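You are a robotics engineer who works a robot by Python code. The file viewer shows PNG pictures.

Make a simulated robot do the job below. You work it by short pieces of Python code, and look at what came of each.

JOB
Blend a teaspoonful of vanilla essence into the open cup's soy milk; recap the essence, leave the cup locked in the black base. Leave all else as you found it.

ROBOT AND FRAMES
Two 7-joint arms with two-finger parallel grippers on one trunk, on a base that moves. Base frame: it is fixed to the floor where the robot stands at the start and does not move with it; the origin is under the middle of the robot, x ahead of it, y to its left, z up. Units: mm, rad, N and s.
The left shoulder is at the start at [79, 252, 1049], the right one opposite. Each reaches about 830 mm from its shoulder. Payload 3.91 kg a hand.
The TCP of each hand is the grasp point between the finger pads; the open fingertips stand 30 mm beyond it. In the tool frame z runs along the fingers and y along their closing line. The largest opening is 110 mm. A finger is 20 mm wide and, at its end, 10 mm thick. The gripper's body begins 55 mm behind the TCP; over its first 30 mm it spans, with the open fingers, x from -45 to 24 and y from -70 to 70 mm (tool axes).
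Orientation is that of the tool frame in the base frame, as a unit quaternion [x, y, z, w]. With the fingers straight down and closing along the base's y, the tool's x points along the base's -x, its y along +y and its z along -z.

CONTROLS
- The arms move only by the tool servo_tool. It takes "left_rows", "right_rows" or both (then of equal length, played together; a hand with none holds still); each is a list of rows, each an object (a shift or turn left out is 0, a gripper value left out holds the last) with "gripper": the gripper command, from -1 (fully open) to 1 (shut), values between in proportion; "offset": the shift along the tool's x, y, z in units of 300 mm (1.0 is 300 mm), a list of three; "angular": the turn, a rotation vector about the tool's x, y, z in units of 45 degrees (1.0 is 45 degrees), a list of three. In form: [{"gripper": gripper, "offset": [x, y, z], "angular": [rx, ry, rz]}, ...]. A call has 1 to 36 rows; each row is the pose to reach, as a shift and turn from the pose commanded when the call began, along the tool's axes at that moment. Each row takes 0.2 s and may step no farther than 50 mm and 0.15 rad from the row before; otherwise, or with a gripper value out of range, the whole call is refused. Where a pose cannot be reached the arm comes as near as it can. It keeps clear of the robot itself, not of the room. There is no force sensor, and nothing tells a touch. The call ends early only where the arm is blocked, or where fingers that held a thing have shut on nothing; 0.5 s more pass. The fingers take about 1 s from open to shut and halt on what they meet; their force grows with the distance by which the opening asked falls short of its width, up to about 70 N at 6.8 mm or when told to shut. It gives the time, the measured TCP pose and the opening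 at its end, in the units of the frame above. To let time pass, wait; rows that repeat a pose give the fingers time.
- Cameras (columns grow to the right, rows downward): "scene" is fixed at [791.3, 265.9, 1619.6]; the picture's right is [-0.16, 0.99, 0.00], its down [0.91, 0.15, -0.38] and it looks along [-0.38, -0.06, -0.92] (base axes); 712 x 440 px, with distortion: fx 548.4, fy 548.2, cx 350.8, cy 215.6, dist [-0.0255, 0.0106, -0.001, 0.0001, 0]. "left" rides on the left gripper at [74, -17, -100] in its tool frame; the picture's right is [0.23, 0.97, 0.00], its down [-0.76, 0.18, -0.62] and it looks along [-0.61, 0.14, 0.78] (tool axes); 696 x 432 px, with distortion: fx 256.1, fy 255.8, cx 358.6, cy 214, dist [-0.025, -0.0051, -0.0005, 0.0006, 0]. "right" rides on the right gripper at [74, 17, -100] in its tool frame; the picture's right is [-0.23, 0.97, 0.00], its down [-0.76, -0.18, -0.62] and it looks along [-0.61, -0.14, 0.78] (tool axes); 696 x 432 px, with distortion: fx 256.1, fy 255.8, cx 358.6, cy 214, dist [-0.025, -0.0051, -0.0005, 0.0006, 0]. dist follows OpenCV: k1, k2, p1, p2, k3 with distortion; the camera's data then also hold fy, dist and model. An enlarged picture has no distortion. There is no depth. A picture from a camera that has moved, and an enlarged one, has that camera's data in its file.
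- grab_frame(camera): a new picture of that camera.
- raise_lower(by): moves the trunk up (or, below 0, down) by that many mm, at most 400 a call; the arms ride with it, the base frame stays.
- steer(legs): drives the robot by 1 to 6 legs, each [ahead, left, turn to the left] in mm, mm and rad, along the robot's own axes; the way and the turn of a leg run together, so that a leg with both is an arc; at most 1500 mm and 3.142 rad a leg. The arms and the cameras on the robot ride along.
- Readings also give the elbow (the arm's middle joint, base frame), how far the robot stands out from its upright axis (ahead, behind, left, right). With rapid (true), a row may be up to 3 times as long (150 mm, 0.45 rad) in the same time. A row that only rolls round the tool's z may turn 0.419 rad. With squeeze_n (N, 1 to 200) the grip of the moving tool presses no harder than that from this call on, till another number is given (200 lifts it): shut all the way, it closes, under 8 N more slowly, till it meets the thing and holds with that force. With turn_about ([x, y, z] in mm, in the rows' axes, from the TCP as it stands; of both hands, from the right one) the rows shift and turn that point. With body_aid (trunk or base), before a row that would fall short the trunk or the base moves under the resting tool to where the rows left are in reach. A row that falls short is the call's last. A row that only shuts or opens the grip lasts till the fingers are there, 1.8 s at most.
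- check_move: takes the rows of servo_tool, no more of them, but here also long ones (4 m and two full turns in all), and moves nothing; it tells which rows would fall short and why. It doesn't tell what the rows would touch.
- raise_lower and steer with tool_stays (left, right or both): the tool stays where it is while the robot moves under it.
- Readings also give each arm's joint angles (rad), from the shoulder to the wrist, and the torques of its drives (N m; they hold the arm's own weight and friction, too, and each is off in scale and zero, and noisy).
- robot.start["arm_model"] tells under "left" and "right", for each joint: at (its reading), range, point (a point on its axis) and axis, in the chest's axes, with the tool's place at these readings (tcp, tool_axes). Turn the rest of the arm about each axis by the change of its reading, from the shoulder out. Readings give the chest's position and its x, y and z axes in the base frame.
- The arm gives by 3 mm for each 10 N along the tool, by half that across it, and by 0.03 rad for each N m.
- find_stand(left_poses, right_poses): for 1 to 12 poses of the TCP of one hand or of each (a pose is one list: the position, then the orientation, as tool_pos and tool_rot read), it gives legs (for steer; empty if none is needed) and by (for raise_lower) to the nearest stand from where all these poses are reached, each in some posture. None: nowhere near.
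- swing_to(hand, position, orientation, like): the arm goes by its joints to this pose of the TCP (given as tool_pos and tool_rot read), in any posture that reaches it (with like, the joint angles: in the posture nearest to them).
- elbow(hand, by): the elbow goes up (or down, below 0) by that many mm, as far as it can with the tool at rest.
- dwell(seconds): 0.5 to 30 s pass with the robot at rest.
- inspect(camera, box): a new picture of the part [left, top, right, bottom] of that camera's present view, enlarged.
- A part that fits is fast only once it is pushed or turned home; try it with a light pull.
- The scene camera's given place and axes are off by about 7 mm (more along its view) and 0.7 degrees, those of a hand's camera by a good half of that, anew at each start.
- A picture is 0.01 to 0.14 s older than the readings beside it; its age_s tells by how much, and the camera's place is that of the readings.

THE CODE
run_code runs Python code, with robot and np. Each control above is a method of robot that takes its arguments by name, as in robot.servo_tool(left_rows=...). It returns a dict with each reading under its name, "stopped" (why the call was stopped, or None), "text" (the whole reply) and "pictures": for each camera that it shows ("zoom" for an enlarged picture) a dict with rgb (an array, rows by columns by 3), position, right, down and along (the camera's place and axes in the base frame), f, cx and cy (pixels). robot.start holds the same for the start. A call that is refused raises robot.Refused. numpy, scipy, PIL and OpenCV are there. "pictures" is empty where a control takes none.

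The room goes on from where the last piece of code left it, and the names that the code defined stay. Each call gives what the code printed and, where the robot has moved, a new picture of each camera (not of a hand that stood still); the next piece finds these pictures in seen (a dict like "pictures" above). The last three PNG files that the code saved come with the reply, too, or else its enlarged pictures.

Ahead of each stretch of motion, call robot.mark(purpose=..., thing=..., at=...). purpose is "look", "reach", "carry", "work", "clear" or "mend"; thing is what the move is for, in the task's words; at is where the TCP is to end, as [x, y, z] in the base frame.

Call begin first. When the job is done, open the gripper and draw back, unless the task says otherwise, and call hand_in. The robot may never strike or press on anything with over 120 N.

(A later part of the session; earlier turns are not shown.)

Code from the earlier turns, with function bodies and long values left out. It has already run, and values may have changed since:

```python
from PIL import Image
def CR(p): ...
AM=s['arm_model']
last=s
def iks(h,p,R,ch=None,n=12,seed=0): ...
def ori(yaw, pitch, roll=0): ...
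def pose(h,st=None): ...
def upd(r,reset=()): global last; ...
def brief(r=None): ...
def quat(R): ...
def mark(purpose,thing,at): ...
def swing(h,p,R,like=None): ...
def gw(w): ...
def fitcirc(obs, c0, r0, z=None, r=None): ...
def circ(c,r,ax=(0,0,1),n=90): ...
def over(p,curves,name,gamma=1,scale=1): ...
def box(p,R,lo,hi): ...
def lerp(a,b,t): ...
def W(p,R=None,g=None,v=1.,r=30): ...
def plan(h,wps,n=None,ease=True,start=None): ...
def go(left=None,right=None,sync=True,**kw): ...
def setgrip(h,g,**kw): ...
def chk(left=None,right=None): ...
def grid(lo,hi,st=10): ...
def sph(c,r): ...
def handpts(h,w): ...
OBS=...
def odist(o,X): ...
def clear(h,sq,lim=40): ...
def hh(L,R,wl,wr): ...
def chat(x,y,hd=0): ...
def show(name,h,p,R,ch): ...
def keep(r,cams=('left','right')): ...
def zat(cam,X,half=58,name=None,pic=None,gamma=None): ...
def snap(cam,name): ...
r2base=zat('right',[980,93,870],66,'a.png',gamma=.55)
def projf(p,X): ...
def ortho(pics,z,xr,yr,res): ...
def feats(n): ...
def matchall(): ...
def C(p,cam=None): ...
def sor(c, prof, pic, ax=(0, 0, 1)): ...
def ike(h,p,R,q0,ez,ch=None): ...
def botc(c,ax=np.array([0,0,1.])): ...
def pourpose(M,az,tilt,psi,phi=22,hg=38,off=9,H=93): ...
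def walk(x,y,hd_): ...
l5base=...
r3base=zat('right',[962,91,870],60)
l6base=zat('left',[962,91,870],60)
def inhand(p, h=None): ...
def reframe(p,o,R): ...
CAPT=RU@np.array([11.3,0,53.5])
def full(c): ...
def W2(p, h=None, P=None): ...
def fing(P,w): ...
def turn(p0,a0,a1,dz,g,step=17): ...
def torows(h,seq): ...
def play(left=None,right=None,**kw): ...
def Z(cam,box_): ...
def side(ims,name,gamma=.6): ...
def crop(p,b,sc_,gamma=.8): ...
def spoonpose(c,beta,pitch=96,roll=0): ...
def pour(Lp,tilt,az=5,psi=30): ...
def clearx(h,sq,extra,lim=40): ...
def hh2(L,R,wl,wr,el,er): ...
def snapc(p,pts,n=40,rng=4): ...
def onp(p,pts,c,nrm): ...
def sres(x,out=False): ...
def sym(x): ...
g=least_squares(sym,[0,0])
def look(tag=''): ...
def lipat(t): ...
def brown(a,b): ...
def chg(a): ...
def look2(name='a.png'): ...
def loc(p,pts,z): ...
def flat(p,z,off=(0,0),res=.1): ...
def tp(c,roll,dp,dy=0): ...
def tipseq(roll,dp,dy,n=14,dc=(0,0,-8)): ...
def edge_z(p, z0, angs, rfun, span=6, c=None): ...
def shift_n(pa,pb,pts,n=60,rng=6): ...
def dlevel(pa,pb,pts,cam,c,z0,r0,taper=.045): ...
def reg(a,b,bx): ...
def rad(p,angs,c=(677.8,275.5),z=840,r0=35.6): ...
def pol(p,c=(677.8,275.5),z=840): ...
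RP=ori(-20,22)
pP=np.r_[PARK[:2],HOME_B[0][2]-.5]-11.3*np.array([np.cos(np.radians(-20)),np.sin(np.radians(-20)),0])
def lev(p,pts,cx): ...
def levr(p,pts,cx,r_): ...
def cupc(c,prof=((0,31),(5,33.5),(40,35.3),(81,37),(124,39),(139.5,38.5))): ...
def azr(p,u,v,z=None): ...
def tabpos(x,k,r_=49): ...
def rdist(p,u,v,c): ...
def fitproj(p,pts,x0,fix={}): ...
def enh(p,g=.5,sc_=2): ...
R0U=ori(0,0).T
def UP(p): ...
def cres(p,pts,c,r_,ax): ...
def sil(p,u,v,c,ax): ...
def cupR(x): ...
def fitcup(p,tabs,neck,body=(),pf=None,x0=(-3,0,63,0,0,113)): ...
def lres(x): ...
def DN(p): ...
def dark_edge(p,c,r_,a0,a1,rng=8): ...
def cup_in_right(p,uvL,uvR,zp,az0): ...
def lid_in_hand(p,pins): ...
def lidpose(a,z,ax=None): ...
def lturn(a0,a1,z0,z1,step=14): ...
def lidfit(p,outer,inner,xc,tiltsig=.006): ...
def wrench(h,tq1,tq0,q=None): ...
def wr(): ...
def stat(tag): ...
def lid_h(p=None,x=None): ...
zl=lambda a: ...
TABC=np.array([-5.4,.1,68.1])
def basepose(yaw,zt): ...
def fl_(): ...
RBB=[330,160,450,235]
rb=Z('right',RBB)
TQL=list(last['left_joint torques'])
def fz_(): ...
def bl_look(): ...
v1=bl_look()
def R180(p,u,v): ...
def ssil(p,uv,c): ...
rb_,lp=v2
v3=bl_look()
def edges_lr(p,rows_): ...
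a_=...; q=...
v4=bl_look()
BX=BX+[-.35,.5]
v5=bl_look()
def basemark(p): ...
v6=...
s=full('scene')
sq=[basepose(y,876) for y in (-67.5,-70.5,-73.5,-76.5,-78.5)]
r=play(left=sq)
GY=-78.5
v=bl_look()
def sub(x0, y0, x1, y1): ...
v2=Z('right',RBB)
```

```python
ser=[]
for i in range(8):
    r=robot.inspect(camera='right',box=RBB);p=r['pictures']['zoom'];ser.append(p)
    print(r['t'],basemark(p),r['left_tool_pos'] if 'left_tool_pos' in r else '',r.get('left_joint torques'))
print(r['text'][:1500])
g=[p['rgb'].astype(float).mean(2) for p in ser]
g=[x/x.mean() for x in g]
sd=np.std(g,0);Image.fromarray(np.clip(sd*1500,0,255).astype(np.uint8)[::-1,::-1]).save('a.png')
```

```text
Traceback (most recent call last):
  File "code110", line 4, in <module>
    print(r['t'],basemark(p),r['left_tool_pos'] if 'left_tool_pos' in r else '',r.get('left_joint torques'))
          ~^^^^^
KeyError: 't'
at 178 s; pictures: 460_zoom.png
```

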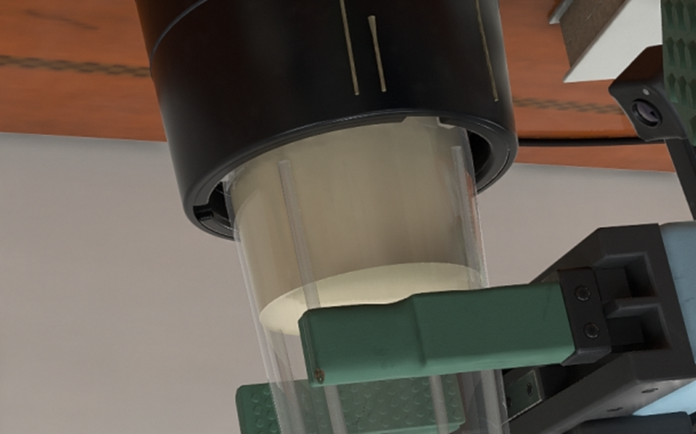

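```python
ser=[]
for i in range(8):
    r=robot.inspect(camera='right',box=RBB);p=r['pictures']['zoom'];ser.append(p)
    print(basemark(p),p['position'],p.get('age_s'))
print(r.keys(),r['text'][:1500])
g=[p['rgb'].astype(float).mean(2) for p in ser]
g=[x/x.mean() for x in g]
sd=np.std(g,0);Image.fromarray(np.clip(sd*1500,0,255).astype(np.uint8)[::-1,::-1]).save('a.png')
```

```text
-39.0 [ 602.7 -152.9 1059.6] 0.118
-39.0 [ 602.7 -152.9 1059.6] 0.125
-39.0 [ 602.7 -152.9 1059.6] 0.115
-39.0 [ 602.7 -152.9 1059.6] 0.105
-37.3 [ 602.7 -152.9 1059.6] 0.128
-39.0 [ 602.7 -152.9 1059.6] 0.109
-37.3 [ 602.7 -152.9 1059.6] 0.122
-39.0 [ 602.7 -152.9 1059.6] 0.112
dict_keys(['stopped', 'text', '5.76 times; it has an f, cx and cy of its own', 'pictures']) 5.76 times; it has an f, cx and cy of its own
at 181 s; pictures: a.png
```

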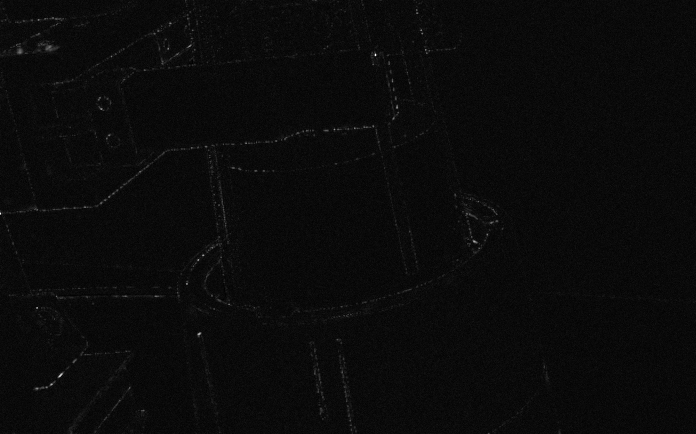

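```python
vb=Z('right',RBB);tq_b=np.array(last['left_joint torques'])
mark('work','cup locked in the black base',basepose(-81.5,890)[0])
r=play(left=[basepose(y,876) for y in (-80,-81.5)]);GY=-81.5
brief();v=bl_look();print(basemark(v[0]),fz_());print(wrench('left',last['left_joint torques'],tq_b))
def shift(p,q,box):
    import cv2
    x0,y0,x1,y1=[int(t/2) for t in box]
    a=p['rgb'].astype(np.float32).mean(2)[::-1,::-1].copy();b=q['rgb'].astype(np.float32).mean(2)[::-1,::-1].copy()
    m=20;t=a[y0:y1,x0:x1];s=b[max(0,y0-m):y1+m,max(0,x0-m):x1+m]
    t=cv2.resize(t,None,fx=4,fy=4,interpolation=cv2.INTER_CUBIC);s=cv2.resize(s,None,fx=4,fy=4,interpolation=cv2.INTER_CUBIC)
    c=cv2.matchTemplate(s,t,cv2.TM_CCOEFF_NORMED);j,i=np.unravel_index(c.argmax(),c.shape)
    return i/4-(x0-max(0,x0-m)),j/4-(y0-max(0,y0-m)),round(float(c.max()),2)
print('mark',shift(vb,v[0],(610,666,700,740)),'rib',shift(vb,v[0],(800,500,850,570)),'Ledge',shift(vb,v[0],(330,500,400,640)),'Redge',shift(vb,v[0],(980,380,1060,520)),'book',shift(vb,v[0],(220,690,310,850)))
```

```text
t 183.7 stopped None base [259.7, 122.5, 0.003] chest [319.5, 123.5, 1059.6]
  left [964.   86.4 960.4] w 67.4 err [-1.808  0.573 16.3  ] [-0.01  -0.005  0.022] 
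    q [2.215, 0.147, -2.182, 0.803, 0.799, 0.922, 1.094] tq [9.96, -0.15, -2.04, 0.2, -1.78, -0.75, -0.17] el [670.8, 398.6, 1053.0]
  right [ 708.8  -98.9 1020.4] w 99.8 err [-2.3 -0.6  0.4] [0. 0. 0.] 
    q [2.318, 1.18, -1.288, 2.323, -1.553, 1.326, -2.548] tq [10.83, -1.44, 6.78, -1.8, -0.37, -0.6, 0.05] el [489.4, -424.5, 1084.9]
-46.5 -25.2
[11.811 -1.436 -3.228 -0.383 -0.264 -2.491]
mark (np.float64(-6.75), np.float64(-0.25), 0.98) rib (np.float64(-4.5), np.float64(1.0), 0.96) Ledge (np.float64(0.75), np.float64(-0.25), 0.99) Redge (np.float64(1.0), np.float64(0.25), 0.99) book (np.float64(0.25), np.float64(0.0), 1.0)
at 184 s; pictures: scene, a.png, b.png
```

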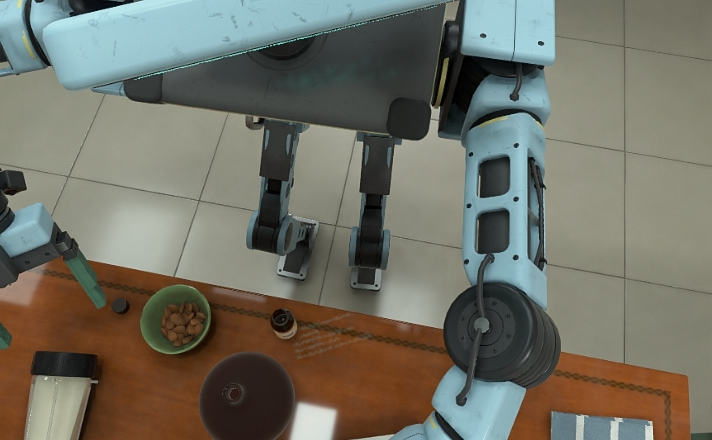

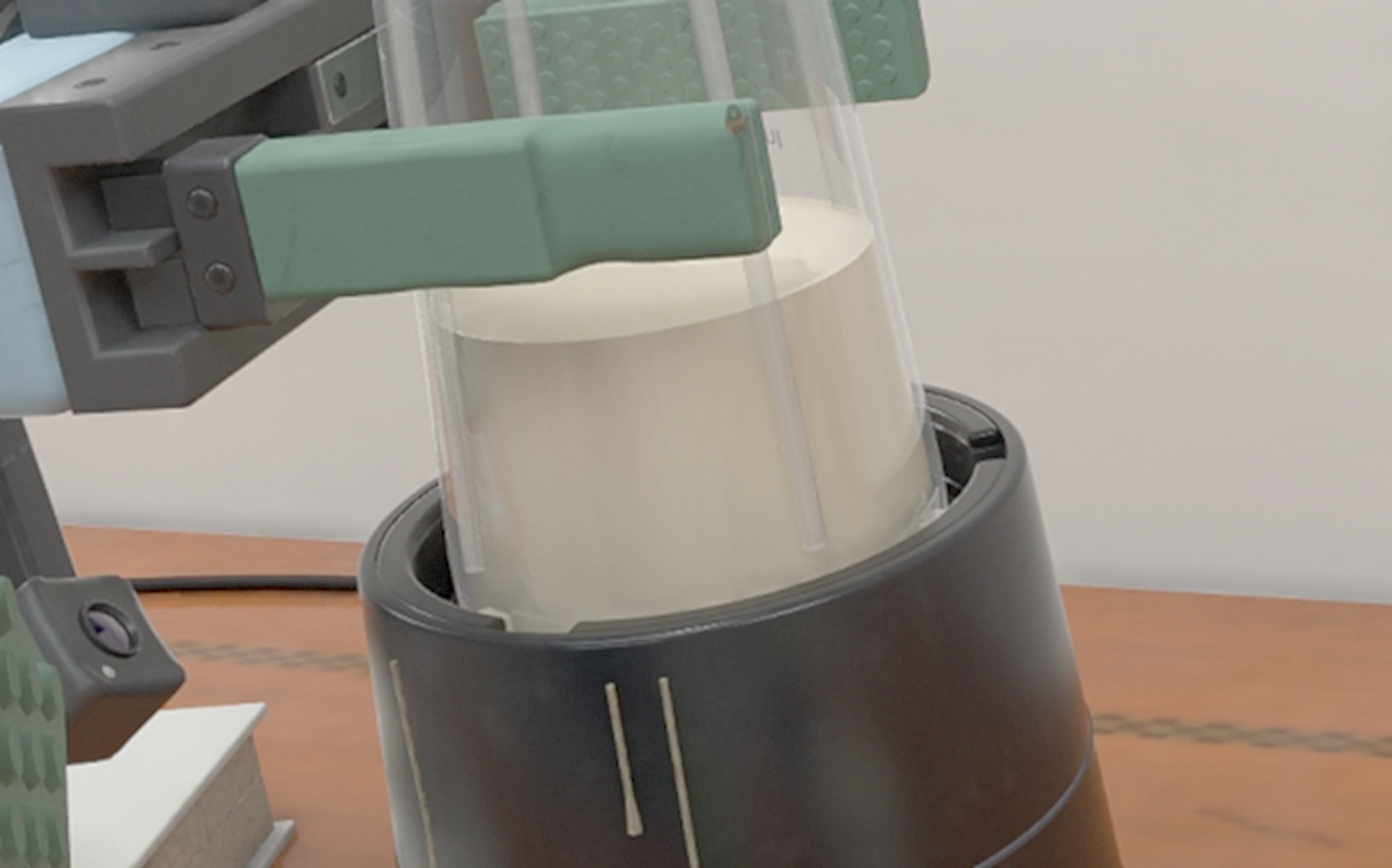

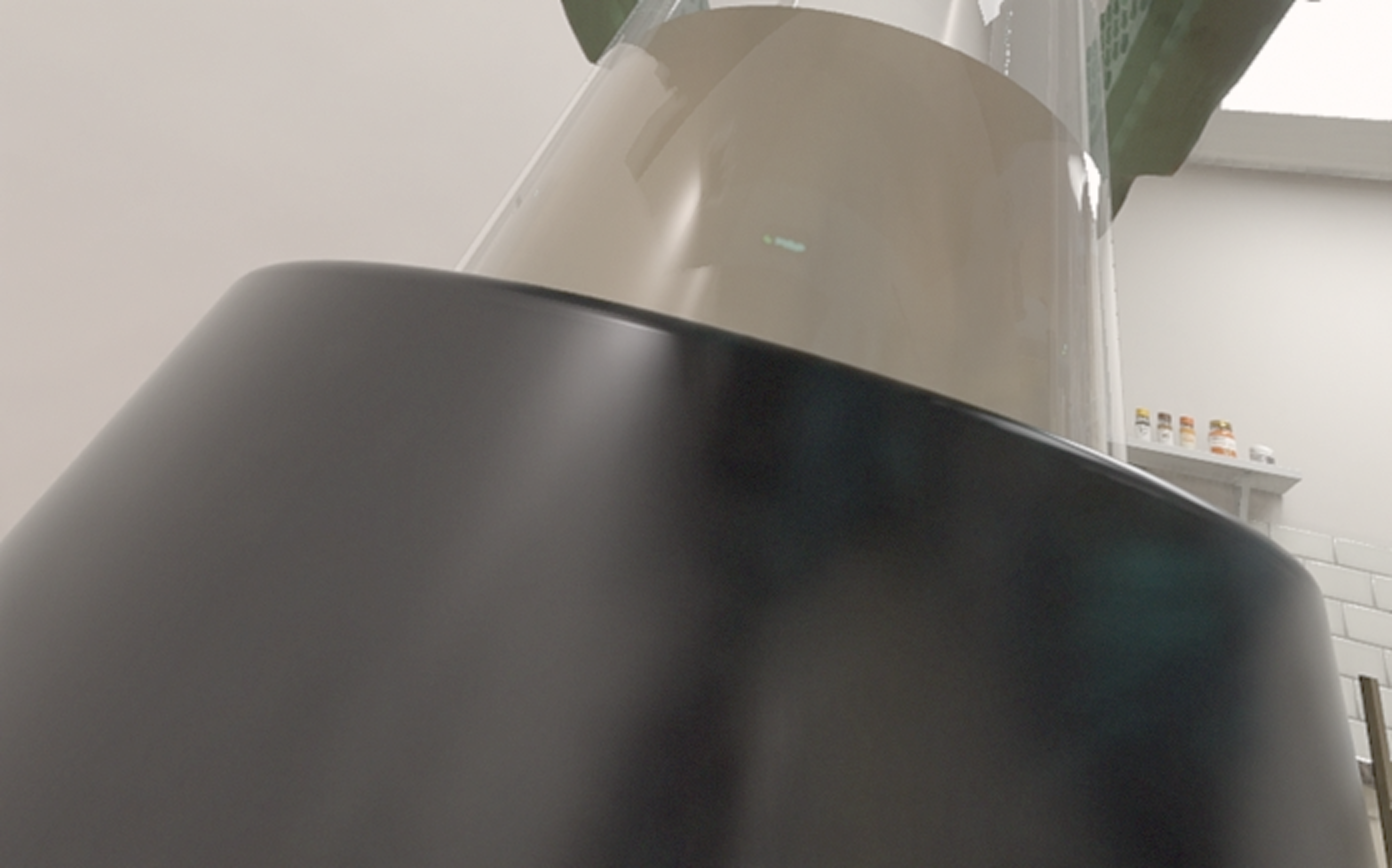

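```python
import cv2
def lk(p,q,box):
    x0,y0,x1,y1=[int(t/2) for t in box]
    a=cv2.GaussianBlur(p['rgb'].astype(np.float32).mean(2)[::-1,::-1].copy(),(0,0),1.2);b=cv2.GaussianBlur(q['rgb'].astype(np.float32).mean(2)[::-1,::-1].copy(),(0,0),1.2)
    gy,gx=np.gradient((a+b)/2);s=np.s_[y0:y1,x0:x1]
    A=np.c_[-gx[s].ravel(),-gy[s].ravel(),a[s].ravel(),np.ones(a[s].size)]
    return np.linalg.lstsq(A,(b-a)[s].ravel(),rcond=None)[0][:2]
FB={'mark':(595,670,700,850),'finger':(690,90,790,260),'notch':(940,385,1030,480),'book':(220,690,310,850),'surf':(800,195,880,300)}
def series(n=10,FB=FB):
    ser=[robot.inspect(camera='right',box=RBB)['pictures']['zoom'] for i in range(n)]
    for p in ser[1:]: print('  '.join(k+' '+str(np.round(lk(ser[0],p,b),2)) for k,b in FB.items()), p['rgb'][::-1,::-1][200:260,300:360].reshape(-1,3).mean(0)/p['rgb'][::-1,::-1][50:200,560:660].reshape(-1,3).mean(0))
    return ser
ser=series()
Image.fromarray(ser[-1]['rgb'][::-1,::-1]).save('a.png')
```

```text
mark [-0.02 -0.03]  finger [-0.01  0.02]  notch [0.02 0.04]  book [ 0.02 -0.  ]  surf [0.01 0.  ] [0.839 0.812 0.702]
mark [-0.04 -0.04]  finger [-0.04 -0.01]  notch [-0.04 -0.04]  book [ 0.   -0.04]  surf [-0.02 -0.03] [0.839 0.812 0.702]
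mark [-0.08  0.03]  finger [-0.07  0.04]  notch [-0.    0.05]  book [-0.05  0.03]  surf [-0.02  0.  ] [0.84  0.813 0.703]
mark [-0.05  0.08]  finger [-0.06  0.07]  notch [0.01 0.07]  book [-0.01  0.05]  surf [-0.03  0.05] [0.838 0.811 0.7  ]
mark [-0.04  0.04]  finger [-0.05  0.05]  notch [0.04 0.08]  book [0.01 0.03]  surf [0.   0.02] [0.839 0.812 0.702]
mark [-0.07  0.08]  finger [-0.08  0.08]  notch [0.02 0.08]  book [-0.01  0.06]  surf [-0.03  0.06] [0.84  0.813 0.703]
mark [-0.04  0.03]  finger [-0.05  0.06]  notch [0.04 0.05]  book [0.03 0.02]  surf [0.03 0.03] [0.84  0.814 0.703]
mark [-0.05 -0.02]  finger [-0.06  0.03]  notch [ 0.02 -0.01]  book [ 0.04 -0.01]  surf [ 0.02 -0.02] [0.839 0.813 0.702]
mark [-0.11 -0.04]  finger [-0.11  0.04]  notch [-0.    0.03]  book [-0.02 -0.01]  surf [-0.01 -0.  ] [0.839 0.812 0.702]
at 187 s; pictures: a.png
```

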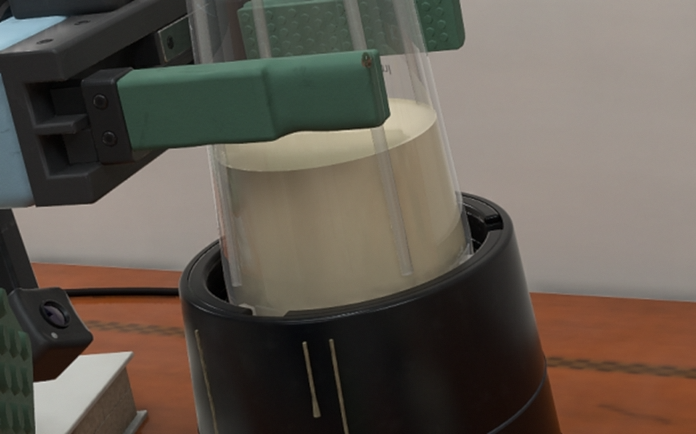

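```python
names=[]
for k,x in list(globals().items()):
    if isinstance(x,dict) and 'rgb' in x: names.append((k,np.round(x['position']).tolist(),round(float(x['f']))))
    elif isinstance(x,(list,tuple)) and len(x) and isinstance(x[0],dict) and 'rgb' in x[0]: names.append((k,len(x),np.round(x[0]['position']).tolist(),round(float(x[0]['f']))))
for n in names: print(n)
```

```text
('s', [791.0, 266.0, 1620.0], 548)
('p', [603.0, -153.0, 1060.0], 1476)
('z1', [791.0, 266.0, 1620.0], 1083)
('z2', [791.0, 266.0, 1620.0], 1085)
('za', [359.0, 44.0, 1134.0], 452)
('zb', [359.0, 44.0, 1134.0], 369)
('zc', [236.0, 322.0, 1164.0], 462)
('S0', [791.0, 266.0, 1620.0], 548)
('R0', [359.0, 44.0, 1134.0], 256)
('L0', [236.0, 322.0, 1164.0], 256)
('q', [599.0, -156.0, 1062.0], 1476)
('L1', [444.0, 323.0, 1227.0], 256)
('l1a', [444.0, 323.0, 1227.0], 1453)
('l1b', [444.0, 323.0, 1227.0], 1483)
('l1c', [444.0, 323.0, 1227.0], 1169)
('l1d', [444.0, 323.0, 1227.0], 1099)
('l1e', [444.0, 323.0, 1227.0], 1495)
('l1f', [444.0, 323.0, 1227.0], 768)
('sc', [791.0, 266.0, 1620.0], 2992)
('S1', [791.0, 266.0, 1620.0], 548)
('sa', [791.0, 266.0, 1620.0], 1108)
('sb', [791.0, 266.0, 1620.0], 1602)
('a', [791.0, 266.0, 1620.0], 4825)
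('R1', [436.0, -158.0, 1208.0], 256)
('r1cup', [436.0, -158.0, 1208.0], 1190)
('r1lid', [436.0, -158.0, 1208.0], 1450)
('R2', [810.0, -37.0, 1207.0], 256)
('L2', [820.0, 441.0, 1227.0], 256)
('r2base', [810.0, -37.0, 1207.0], 1341)
('r2bot', [810.0, -37.0, 1207.0], 1383)
('l2s', [820.0, 441.0, 1227.0], 1299)
('v', 2, [603.0, -153.0, 1060.0], 1476)
('L3', [1007.0, 426.0, 1032.0], 256)
('l3b', [1007.0, 426.0, 1032.0], 1266)
('L4', [1063.0, 530.0, 908.0], 256)
('l5base', [834.0, 256.0, 1146.0], 1254)
('R3', [660.0, 17.0, 1208.0], 256)
('L6', [641.0, 312.0, 1146.0], 256)
('r3base', [660.0, 17.0, 1208.0], 1433)
('l6base', [641.0, 312.0, 1146.0], 1442)
('S3', [791.0, 266.0, 1620.0], 548)
('s3b', [791.0, 266.0, 1620.0], 1293)
('r3b', [660.0, 17.0, 1208.0], 843)
('l6cap', [641.0, 312.0, 1146.0], 1103)
('s3c', [791.0, 266.0, 1620.0], 3202)
('l6c2', [641.0, 312.0, 1146.0], 1088)
('pu', [-64.0, 15.0, 103.0], 1088)
('su', [80.0, -50.0, 575.0], 3202)
('ru', [-92.0, -279.0, 174.0], 843)
('Rp', [691.0, 93.0, 1094.0], 256)
('Lp', [586.0, 197.0, 1003.0], 256)
('rz', [691.0, 93.0, 1094.0], 1267)
('lc0', [586.0, 197.0, 1003.0], 518)
('rc0', [691.0, 90.0, 1068.0], 1268)
('lc1', [586.0, 196.0, 1003.0], 518)
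('rc1', [609.0, 91.0, 1071.0], 1268)
('rc2', [610.0, 91.0, 1074.0], 1268)
('rc3', [610.0, 90.0, 1082.0], 1268)
('rc4', [586.0, -98.0, 894.0], 1268)
('s4', [791.0, 266.0, 1620.0], 3192)
('lc2', [586.0, 197.0, 1003.0], 1088)
('r4lid', [586.0, -98.0, 894.0], 846)
('rc5', [586.0, -98.0, 894.0], 1268)
('R5', [642.0, -492.0, 930.0], 256)
('r5s', [642.0, -492.0, 930.0], 585)
('r5a', [642.0, -492.0, 930.0], 1469)
('r5b', [642.0, -492.0, 930.0], 1476)
('r6', [642.0, -526.0, 877.0], 735)
('r7', [642.0, -526.0, 877.0], 735)
('r8', [644.0, -515.0, 945.0], 735)
('ss0', [791.0, 266.0, 1620.0], 3243)
('ls0', [668.0, 348.0, 1037.0], 763)
('Ls', [665.0, 347.0, 1035.0], 763)
('Ss', [795.0, 266.0, 1616.0], 3243)
('lb0', [668.0, 348.0, 1037.0], 578)
('ref', [791.0, 266.0, 1620.0], 3012)
('h86', 2, [791.0, 266.0, 1620.0], 4825)
('h86b', 2, [791.0, 266.0, 1620.0], 4825)
('A_', [795.0, 266.0, 1616.0], 4825)
('B_', [715.0, 349.0, 985.0], 892)
('zz', [605.0, -152.0, 1060.0], 2748)
('f1', [791.0, 266.0, 1620.0], 3243)
('f2', [668.0, 348.0, 1035.0], 763)
('lb1', [668.0, 348.0, 1035.0], 578)
('m0l', [668.0, 348.0, 1035.0], 842)
('m0s', [791.0, 266.0, 1620.0], 2992)
('a_', [605.0, -152.0, 1060.0], 1476)
('m1l', [668.0, 348.0, 1035.0], 842)
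('m1s', [791.0, 266.0, 1620.0], 2992)
('f3', [668.0, 348.0, 1035.0], 763)
('lp', [894.0, 159.0, 892.0], 362)
('m2s', [791.0, 266.0, 1620.0], 2992)
('m2l', [668.0, 348.0, 1035.0], 842)
('ser', 10, [603.0, -153.0, 1060.0], 1476)
('r9', [644.0, -524.0, 876.0], 735)
('lc5', [578.0, 179.0, 907.0], 518)
('L7', [578.0, 179.0, 907.0], 256)
('l7c', [578.0, 179.0, 907.0], 333)
('cc', [579.0, 178.0, 904.0], 333)
('lc6', [579.0, 180.0, 905.0], 518)
('r10', [644.0, -524.0, 876.0], 735)
('L8', [611.0, 344.0, 893.0], 256)
('R8', [592.0, -295.0, 966.0], 256)
('r8lid', [592.0, -295.0, 966.0], 799)
('rl0', [592.0, -296.0, 897.0], 677)
('rl1', [648.0, 205.0, 1057.0], 677)
('ll1', [611.0, 344.0, 893.0], 423)
('Lc', [609.0, 342.0, 890.0], 423)
('rt', [617.0, 320.0, 1045.0], 973)
('Rt', [644.0, 203.0, 1063.0], 973)
('ll2', [611.0, 344.0, 893.0], 423)
('lr', [611.0, 344.0, 889.0], 1305)
('lq', [611.0, 344.0, 893.0], 1438)
('ll3', [613.0, 348.0, 889.0], 423)
('ll4', [609.0, 342.0, 889.0], 423)
('rl2', [665.0, 350.0, 1035.0], 677)
('ll5', [608.0, 342.0, 889.0], 423)
('rl3', [644.0, 343.0, 1035.0], 677)
('la', [608.0, 342.0, 889.0], 1022)
('lb', [608.0, 342.0, 889.0], 864)
('ll6', [610.0, 344.0, 892.0], 423)
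('rl4', [617.0, 320.0, 1045.0], 677)
('ll7', [610.0, 344.0, 892.0], 423)
('rt2', [626.0, 222.0, 1045.0], 872)
('ll8', [611.0, 344.0, 889.0], 423)
('ll9', [610.0, 345.0, 889.0], 423)
('ll10', [610.0, 345.0, 886.0], 423)
('rl5', [627.0, 222.0, 1036.0], 677)
('rt3', [627.0, 222.0, 1036.0], 872)
('rc_', [627.0, 222.0, 1036.0], 1455)
('pic', [612.0, 344.0, 893.0], 423)
('ll11', [610.0, 343.0, 887.0], 423)
('ll12', [614.0, 347.0, 888.0], 423)
('ll13', [609.0, 344.0, 888.0], 423)
('ll14', [696.0, 384.0, 975.0], 423)
('rb', [606.0, -153.0, 1059.0], 1476)
('ll15', [896.0, 159.0, 940.0], 423)
('ll16', [897.0, 160.0, 899.0], 362)
('v1', 2, [603.0, -153.0, 1059.0], 1476)
('v2', [603.0, -153.0, 1060.0], 1476)
('rb_', [605.0, -152.0, 1060.0], 1476)
('zy', [605.0, -152.0, 1060.0], 2748)
('v3', 2, [605.0, -152.0, 1060.0], 1476)
('v4', 2, [605.0, -152.0, 1060.0], 1476)
('v5', 2, [604.0, -152.0, 1059.0], 1476)
('v6', 2, [604.0, -152.0, 1059.0], 1476)
('vb', [603.0, -153.0, 1060.0], 1476)
at 187 s; pictures: none, as the robot has not moved
```

```python
seq=[('q',q),('rb',rb),('v1',v1[0]),('a_',a_),('rb_',rb_),('v3',v3[0]),('v4',v4[0]),('v5',v5[0]),('v6',v6[0]),('v2',v2),('vb',vb),('now',ser[-1])]
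tiles=[]
for n,p in seq:
    im=p['rgb'][::-1,::-1].astype(float);wl=im[50:200,560:660].reshape(-1,3).mean(0)
    print(n,im[215:260,300:360].reshape(-1,3).mean(0)/wl,wl)
    im=np.clip(im/wl*170,0,255).astype(np.uint8)[:400,150:550].copy();cv2.putText(im,n,(300,30),0,1,(255,0,0),2);tiles.append(im)
Image.fromarray(np.vstack([np.hstack(tiles[i*4:i*4+4]) for i in range(3)])).save('a.png')
side([r2base,l5base],'b.png',.5)
side([r3base,l6base],'c.png',.5)
```

```text
q [0.828 0.831 0.754] [166.708 156.588 148.57 ]
rb [0.848 0.851 0.77 ] [150.504 141.281 134.003]
v1 [0.849 0.853 0.773] [160.561 150.774 143.027]
a_ [0.828 0.831 0.754] [166.708 156.588 148.57 ]
rb_ [0.845 0.851 0.772] [168.484 158.273 150.186]
v3 [0.828 0.831 0.754] [166.708 156.588 148.57 ]
v4 [0.824 0.828 0.751] [162.132 152.269 144.448]
v5 [0.803 0.806 0.731] [154.433 144.97  137.509]
v6 [0.829 0.803 0.695] [160.159 150.391 142.73 ]
v2 [0.839 0.815 0.704] [157.778 148.185 140.631]
vb [0.839 0.814 0.704] [157.141 147.594 140.058]
now [0.839 0.814 0.705] [157.807 148.22  140.666]
at 187 s; pictures: a.png, b.png, c.png
```

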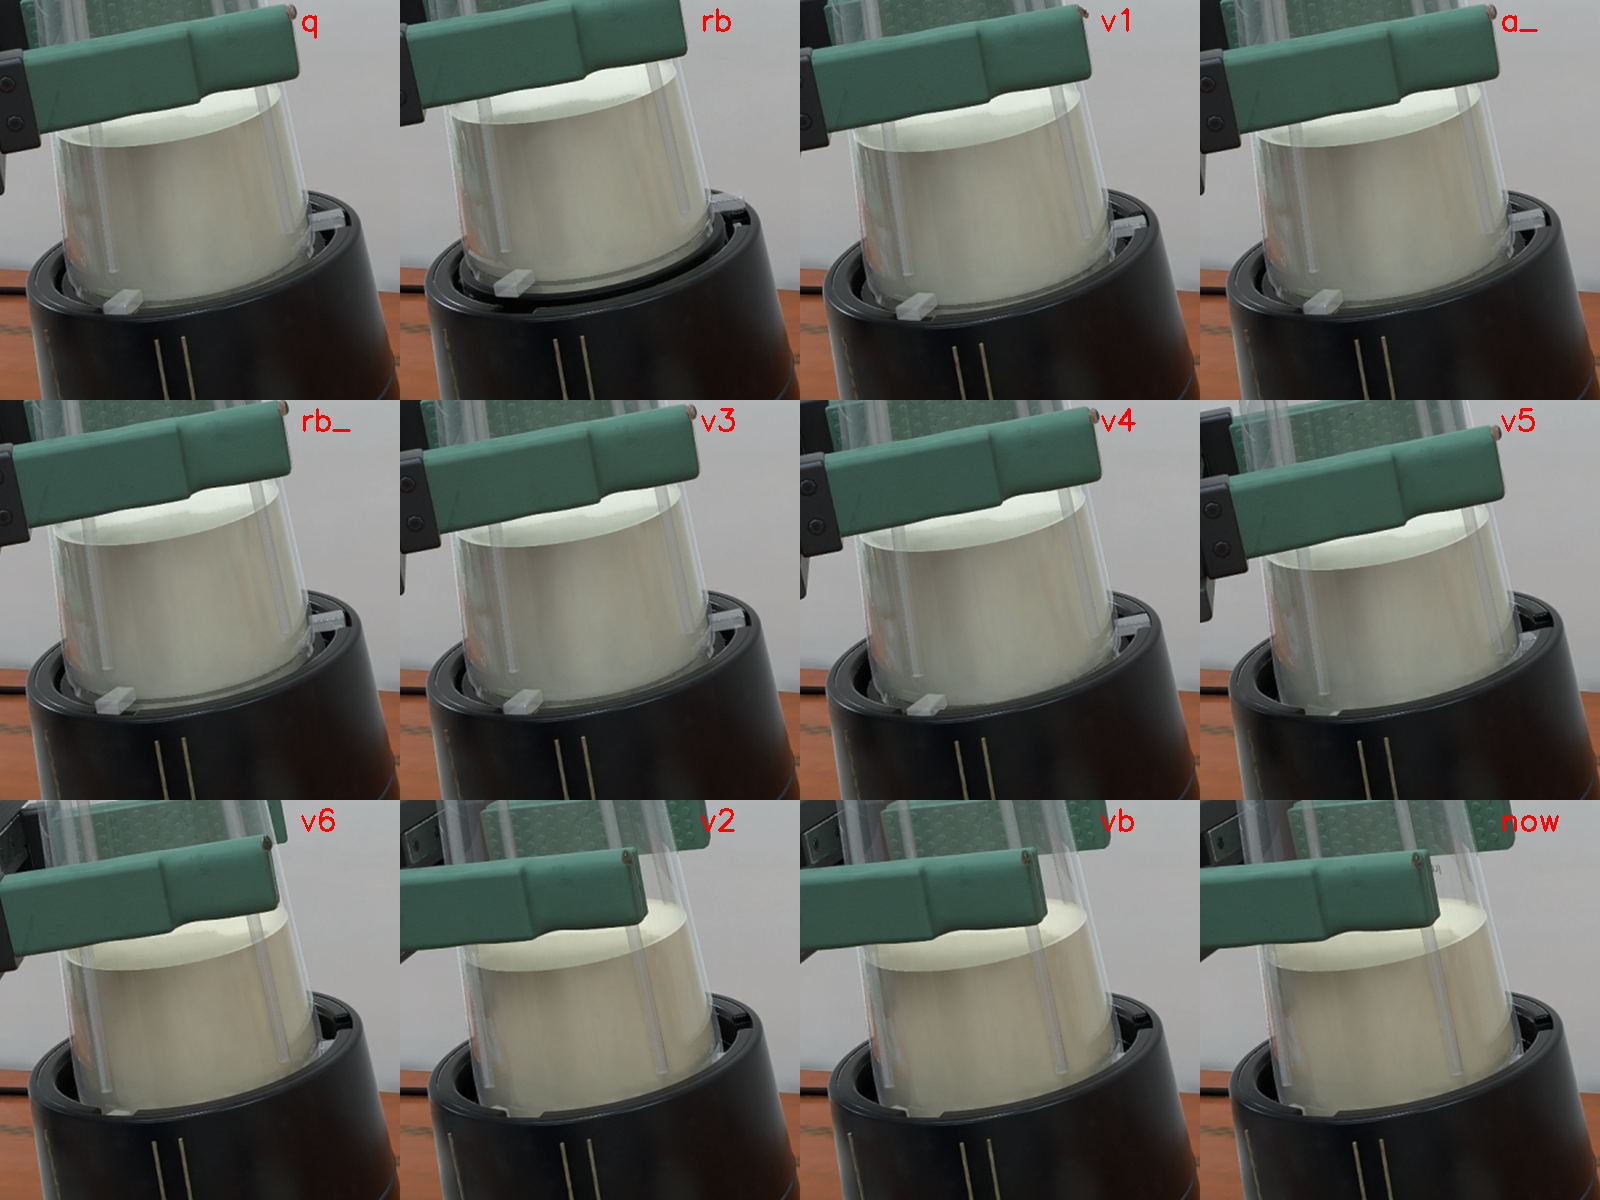

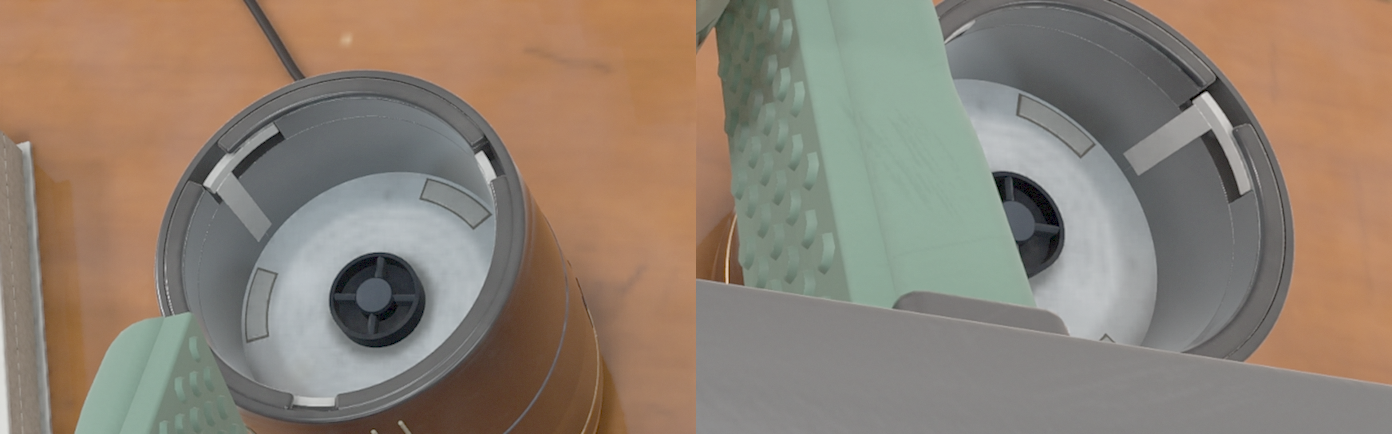

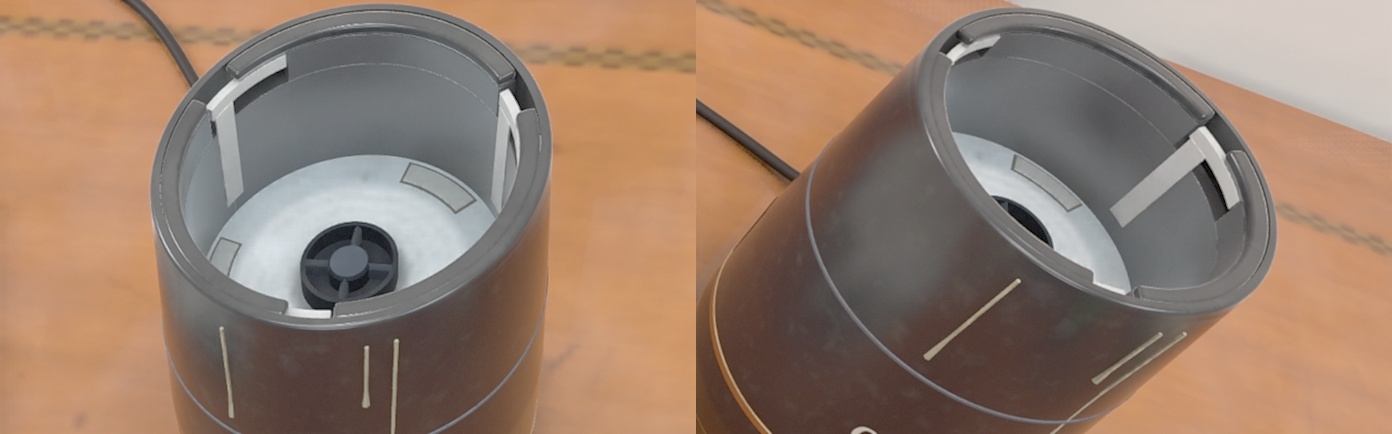

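```python
vb=Z('right',RBB)
GY=-80.6
mark('work','cup locked in the black base',basepose(GY,894)[0])
r=play(left=[basepose(-81.2,882),basepose(-80.8,890),basepose(GY,895),basepose(GY,898)])
brief();v=bl_look();print(basemark(v[0]),fz_())
print('mark',shift(vb,v[0],(595,666,685,740)),'rib',shift(vb,v[0],(790,500,840,570)),'Ledge',shift(vb,v[0],(330,500,400,640)),'Redge',shift(vb,v[0],(980,380,1060,520)),'book',shift(vb,v[0],(220,690,310,850)),'finger',shift(vb,v[0],(690,90,790,260)))
```

```text
t 190.5 stopped None base [259.7, 122.5, 0.003] chest [322.2, 122.6, 1059.4]
  left [964.3  86.1 963.4] w 67.4 err [-1.592  0.259 -2.7  ] [0.003 0.006 0.   ] 
    q [2.234, 0.157, -2.178, 0.833, 0.784, 0.908, 1.112] tq [33.52, 1.76, 15.78, -5.56, 2.23, 1.52, -0.03] el [669.9, 403.2, 1061.1]
  right [ 712.3  -99.2 1019.2] w 99.8 err [ 1.2 -0.9 -0.8] [-0.001  0.004  0.   ] 
    q [2.32, 1.18, -1.286, 2.321, -1.552, 1.328, -2.548] tq [10.51, -1.54, 6.58, -1.38, -0.41, -0.64, 0.08] el [489.4, -424.5, 1084.9]
-46.3 14.7
mark (np.float64(-8.0), np.float64(-5.25), 0.98) rib (np.float64(-7.0), np.float64(-8.5), 0.95) Ledge (np.float64(-10.0), np.float64(-2.5), 0.95) Redge (np.float64(-4.5), np.float64(-3.5), 1.0) book (np.float64(-5.0), np.float64(-1.25), 1.0) finger (np.float64(-5.5), np.float64(-11.5), 0.98)
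at 191 s; pictures: scene, right, left, a.png, b.png
```

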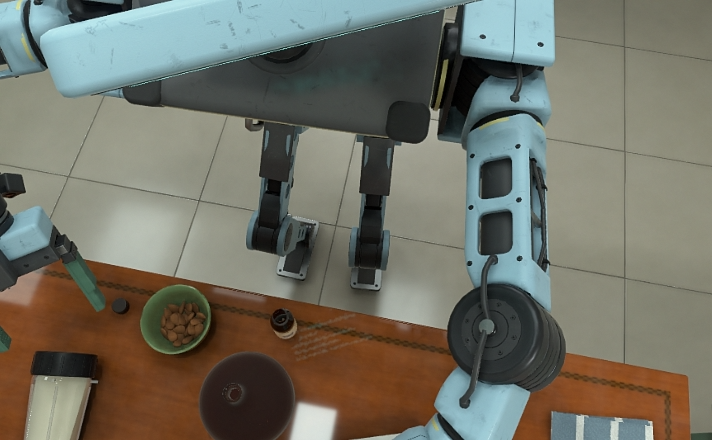

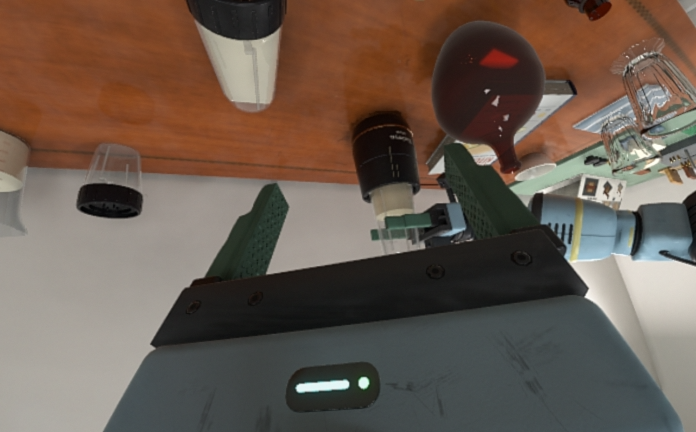

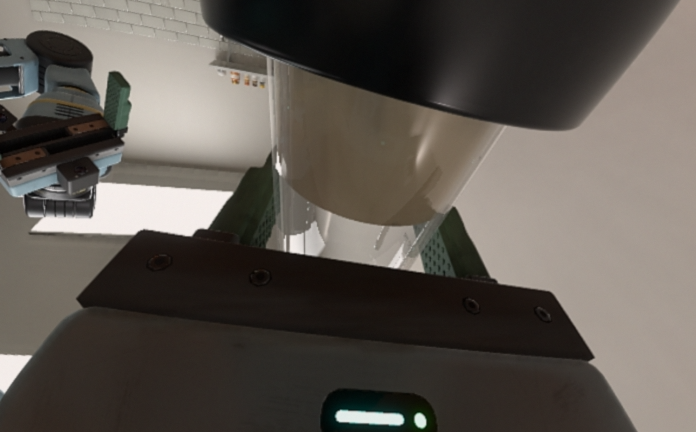

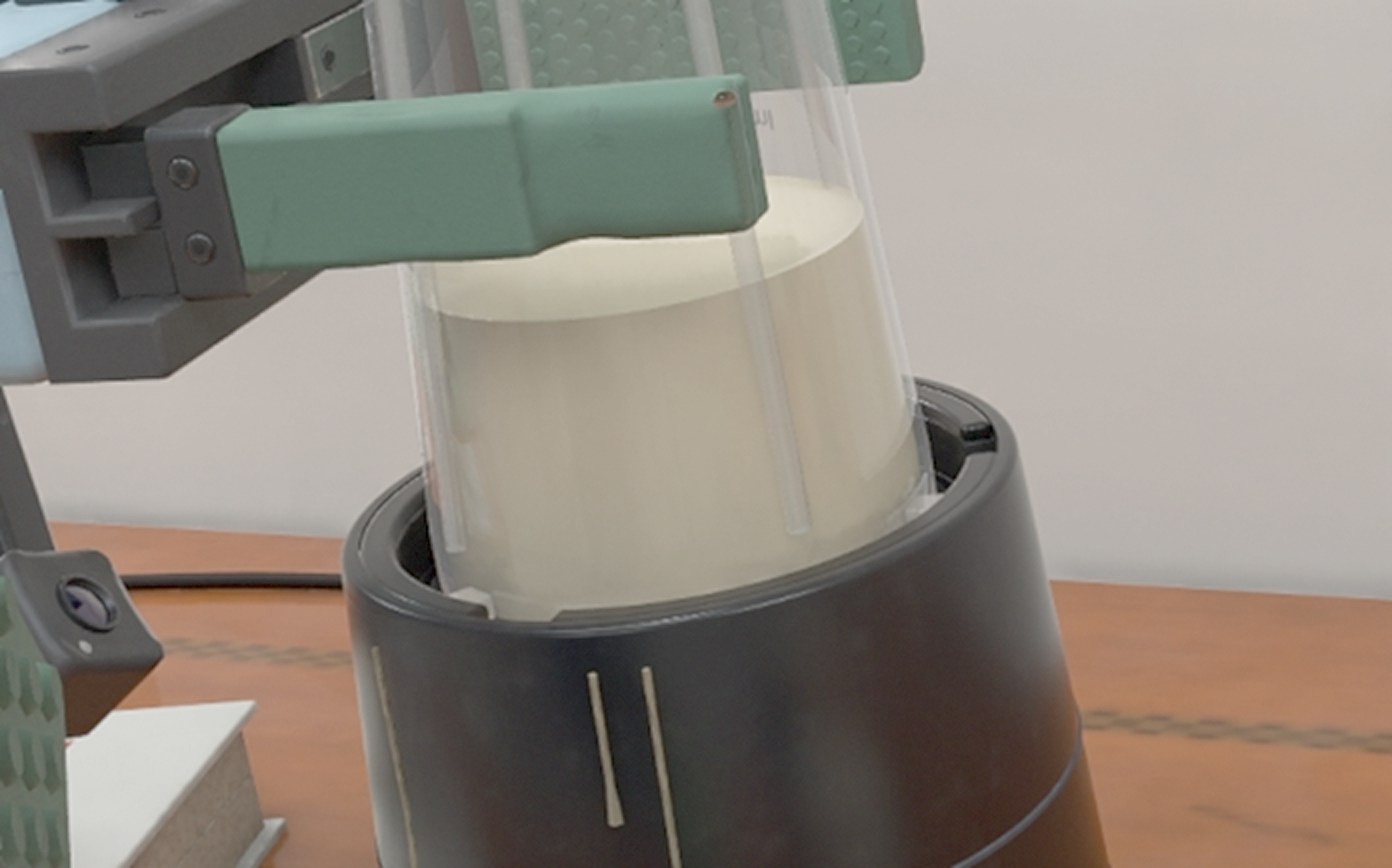

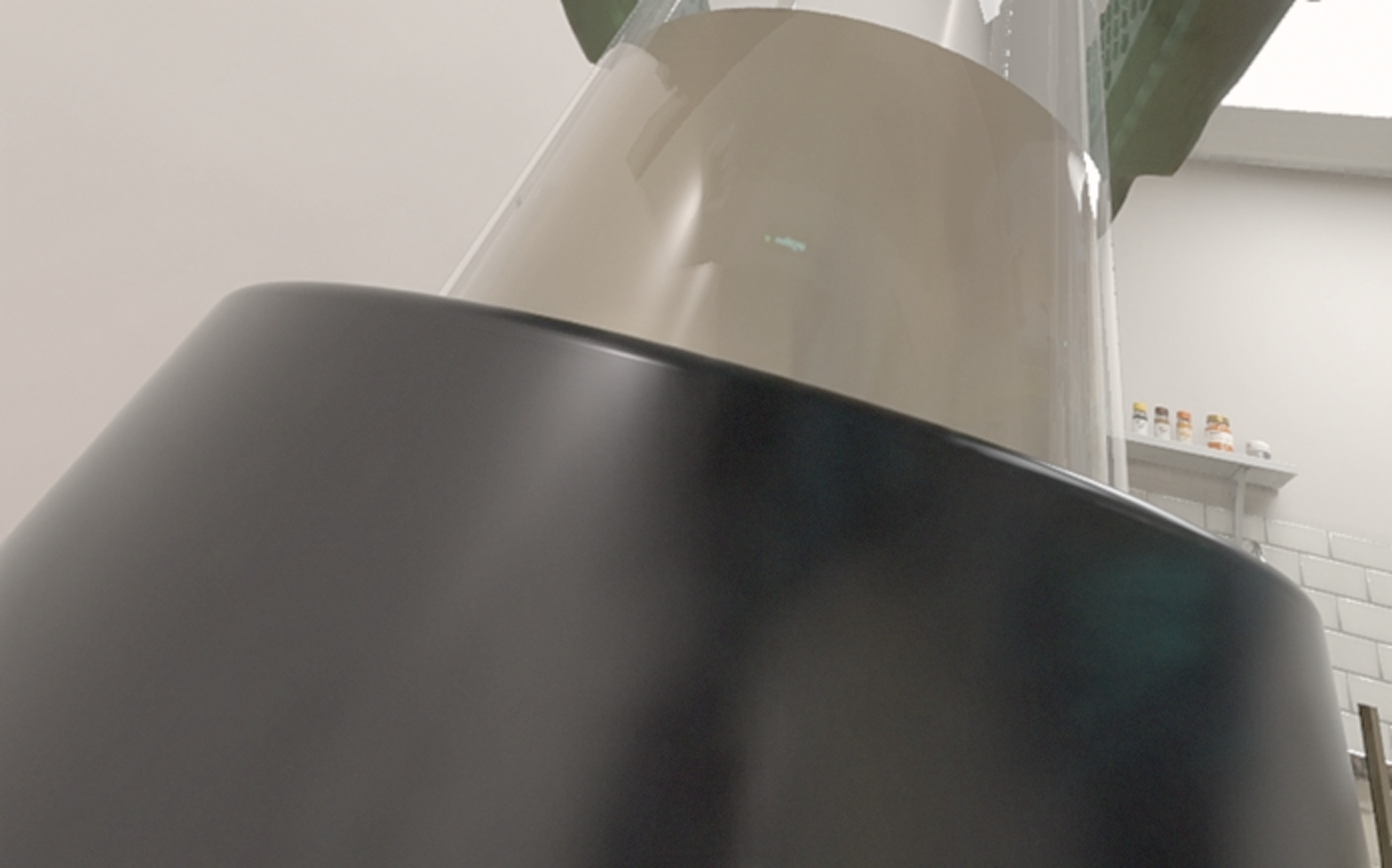

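```python
print(AM['left']['range'],AM['right']['range'])
OBS['base']=('c',964,91,54,897);OBS['cupin']=('c',964.5,91,37,1020)
bo=OBS.pop('bottle')
qL=np.array(last['left_joint angles']);qR=np.array(last['right_joint angles'])
for ez in (900,1000,1100):
    for q0 in ([1,1.2,-1.3,2.2,0,-1,0],[.3,.8,-.8,2.3,1,1,-1]): print('grasp',ez,ike('left',pP,RP,np.array(q0),ez))
for (x,y,z,yw) in [(640,160,895,-20),(640,160,895,-40),(640,190,870,-40),(630,190,860,-45),(610,130,850,-45),(620,160,850,-35),(650,220,860,-35)]:
    L=(np.array([x,y,z],float),ori(yw,22));top=L[0]+L[1]@CAPT
    print((x,y,z,yw),'L',ike('left',*L,np.array([1,1.2,-1.3,2.2,0,-1,0]),1000),clear('left',[(*L,gw(34))]))
    sq=[(top+[0,0,20],ori(a,90),gw(24)) for a in range(-80,270,10)]
    print('    R',ike('right',top+[0,0,20],ori(100,90),np.array([2.3,1.,-1.3,1.8,-1.5,1.3,0]),1150),clear('right',sq),min(hh(L,s_,34,24) for s_ in sq))
for a in (150,170,190,215): print(a,ike('right',np.array([655,-125,790.]),ori(a,90),qR,1050),clear('right',[(np.array([655,-125,790.]),ori(a,90),gw(42))]))
```

```text
[[-1.15192, 2.96706], [-0.40143, 2.56563], [-2.56563, 2.56563], [0.03491, 2.51327], [-2.86234, 2.86234], [-2.00713, 2.00713], [-3.00197, 3.00197]] [[-1.15192, 2.96706], [-0.40143, 2.56563], [-2.56563, 2.56563], [0.03491, 2.51327], [-2.86234, 2.86234], [-2.00713, 2.00713], [-3.00197, 3.00197]]
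grasp 900 (array([ 1.707,  0.363, -1.993,  2.433, -0.304, -1.789, -1.45 ]), np.float64(0.0), array([622., 469., 900.]))
grasp 900 (array([ 1.707,  0.363, -1.993,  2.433, -0.304, -1.789, -1.45 ]), np.float64(0.0), array([622., 469., 900.]))
grasp 1000 (array([ 2.062,  0.143, -2.279,  2.433, -0.067, -1.871, -1.008]), np.float64(0.0), array([ 667.,  401., 1000.]))
grasp 1000 (array([ 2.062,  0.143, -2.279,  2.433, -0.067, -1.871, -1.008]), np.float64(0.0), array([ 667.,  401., 1000.]))
grasp 1100 (array([ 2.383, -0.204, -2.496,  2.433,  0.222, -1.83 , -0.485]), np.float64(0.0), array([ 657.,  291., 1100.]))
grasp 1100 (array([ 2.383, -0.204, -2.496,  2.433,  0.222, -1.83 , -0.485]), np.float64(0.0), array([ 657.,  291., 1100.]))
(640, 160, 895, -20) L (array([ 2.025,  0.291, -1.895,  2.503,  0.077, -1.863, -1.335]), np.float64(35.4), array([661., 444., 998.])) {'vase': 32}
    R (array([ 2.456,  0.163, -1.539,  1.84 , -1.257,  1.568, -0.059]), np.float64(0.0), array([ 658., -152., 1150.])) {} 2.4
(640, 160, 895, -40) L (array([ 2.018,  0.629, -1.884,  2.503, -0.024, -1.173, -1.568]), np.float64(46.5), array([ 619.,  549., 1002.])) {'vase': 25}
    R (array([ 2.456,  0.173, -1.537,  1.855, -1.256,  1.568, -0.054]), np.float64(0.0), array([ 657., -156., 1150.])) {} 2.4
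(640, 190, 870, -40) L (array([ 2.024,  0.76 , -2.042,  2.503, -0.229, -1.047, -1.482]), np.float64(46.8), array([ 593.,  586., 1003.])) {'vase': 38}
    R (array([ 2.462,  0.082, -1.614,  1.792, -1.27 ,  1.488, -0.05 ]), np.float64(0.0), array([ 658., -125., 1150.])) {} 2.4
(630, 190, 860, -45) L (array([ 2.024,  0.814, -2.094,  2.503, -0.315, -0.915, -1.477]), np.float64(43.9), array([ 581.,  600., 1003.])) {}
    R (array([ 2.464,  0.08 , -1.634,  1.834, -1.276,  1.456, -0.015]), np.float64(0.0), array([ 658., -125., 1150.])) {} 2.4
(610, 130, 850, -45) L (array([ 2.047,  0.448, -2.145,  2.503, -0.254, -1.288, -1.378]), np.float64(29.6), array([ 645.,  497., 1001.])) {}
    R (array([ 2.47 ,  0.253, -1.654,  2.065, -1.296,  1.425,  0.037]), np.float64(0.0), array([ 654., -182., 1150.])) {} 2.4
(620, 160, 850, -35) L (array([ 2.05 ,  0.419, -2.19 ,  2.503, -0.251, -1.492, -1.288]), np.float64(39.0), array([ 648.,  489., 1000.])) {}
    R (array([ 2.467,  0.16 , -1.659,  1.949, -1.29 ,  1.425,  0.012]), np.float64(0.0), array([ 658., -152., 1150.])) {} 2.4
(650, 220, 860, -35) L (array([ 2.02 ,  0.84 , -2.098,  2.503, -0.31 , -1.064, -1.429]), np.float64(46.1), array([ 574.,  606., 1002.])) {}
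    R (array([ 2.467, -0.012, -1.657,  1.67 , -1.261,  1.455, -0.091]), np.float64(0.0), array([ 656.,  -94., 1150.])) {} 2.4
150 (array([ 2.204,  1.038, -1.879,  2.281, -1.722,  1.356, -1.359]), np.float64(0.0), array([ 535., -401., 1050.])) {'almond': 16, 'table': 2, 'cup2': 20}
170 (array([ 2.204,  1.038, -1.879,  2.281, -1.722,  1.356, -1.708]), np.float64(0.0), array([ 535., -401., 1050.])) {'almond': 17, 'table': 2, 'cup2': 21}
190 (array([ 2.204,  1.038, -1.879,  2.281, -1.722,  1.356, -2.057]), np.float64(0.0), array([ 535., -401., 1050.])) {'almond': 16, 'table': 2, 'cup2': 21}
215 (array([ 2.204,  1.038, -1.879,  2.281, -1.722,  1.356, -2.493]), np.float64(0.0), array([ 535., -401., 1050.])) {'almond': 21, 'table': 2, 'cup2': 21}
at 191 s; pictures: none, as the robot has not moved
```

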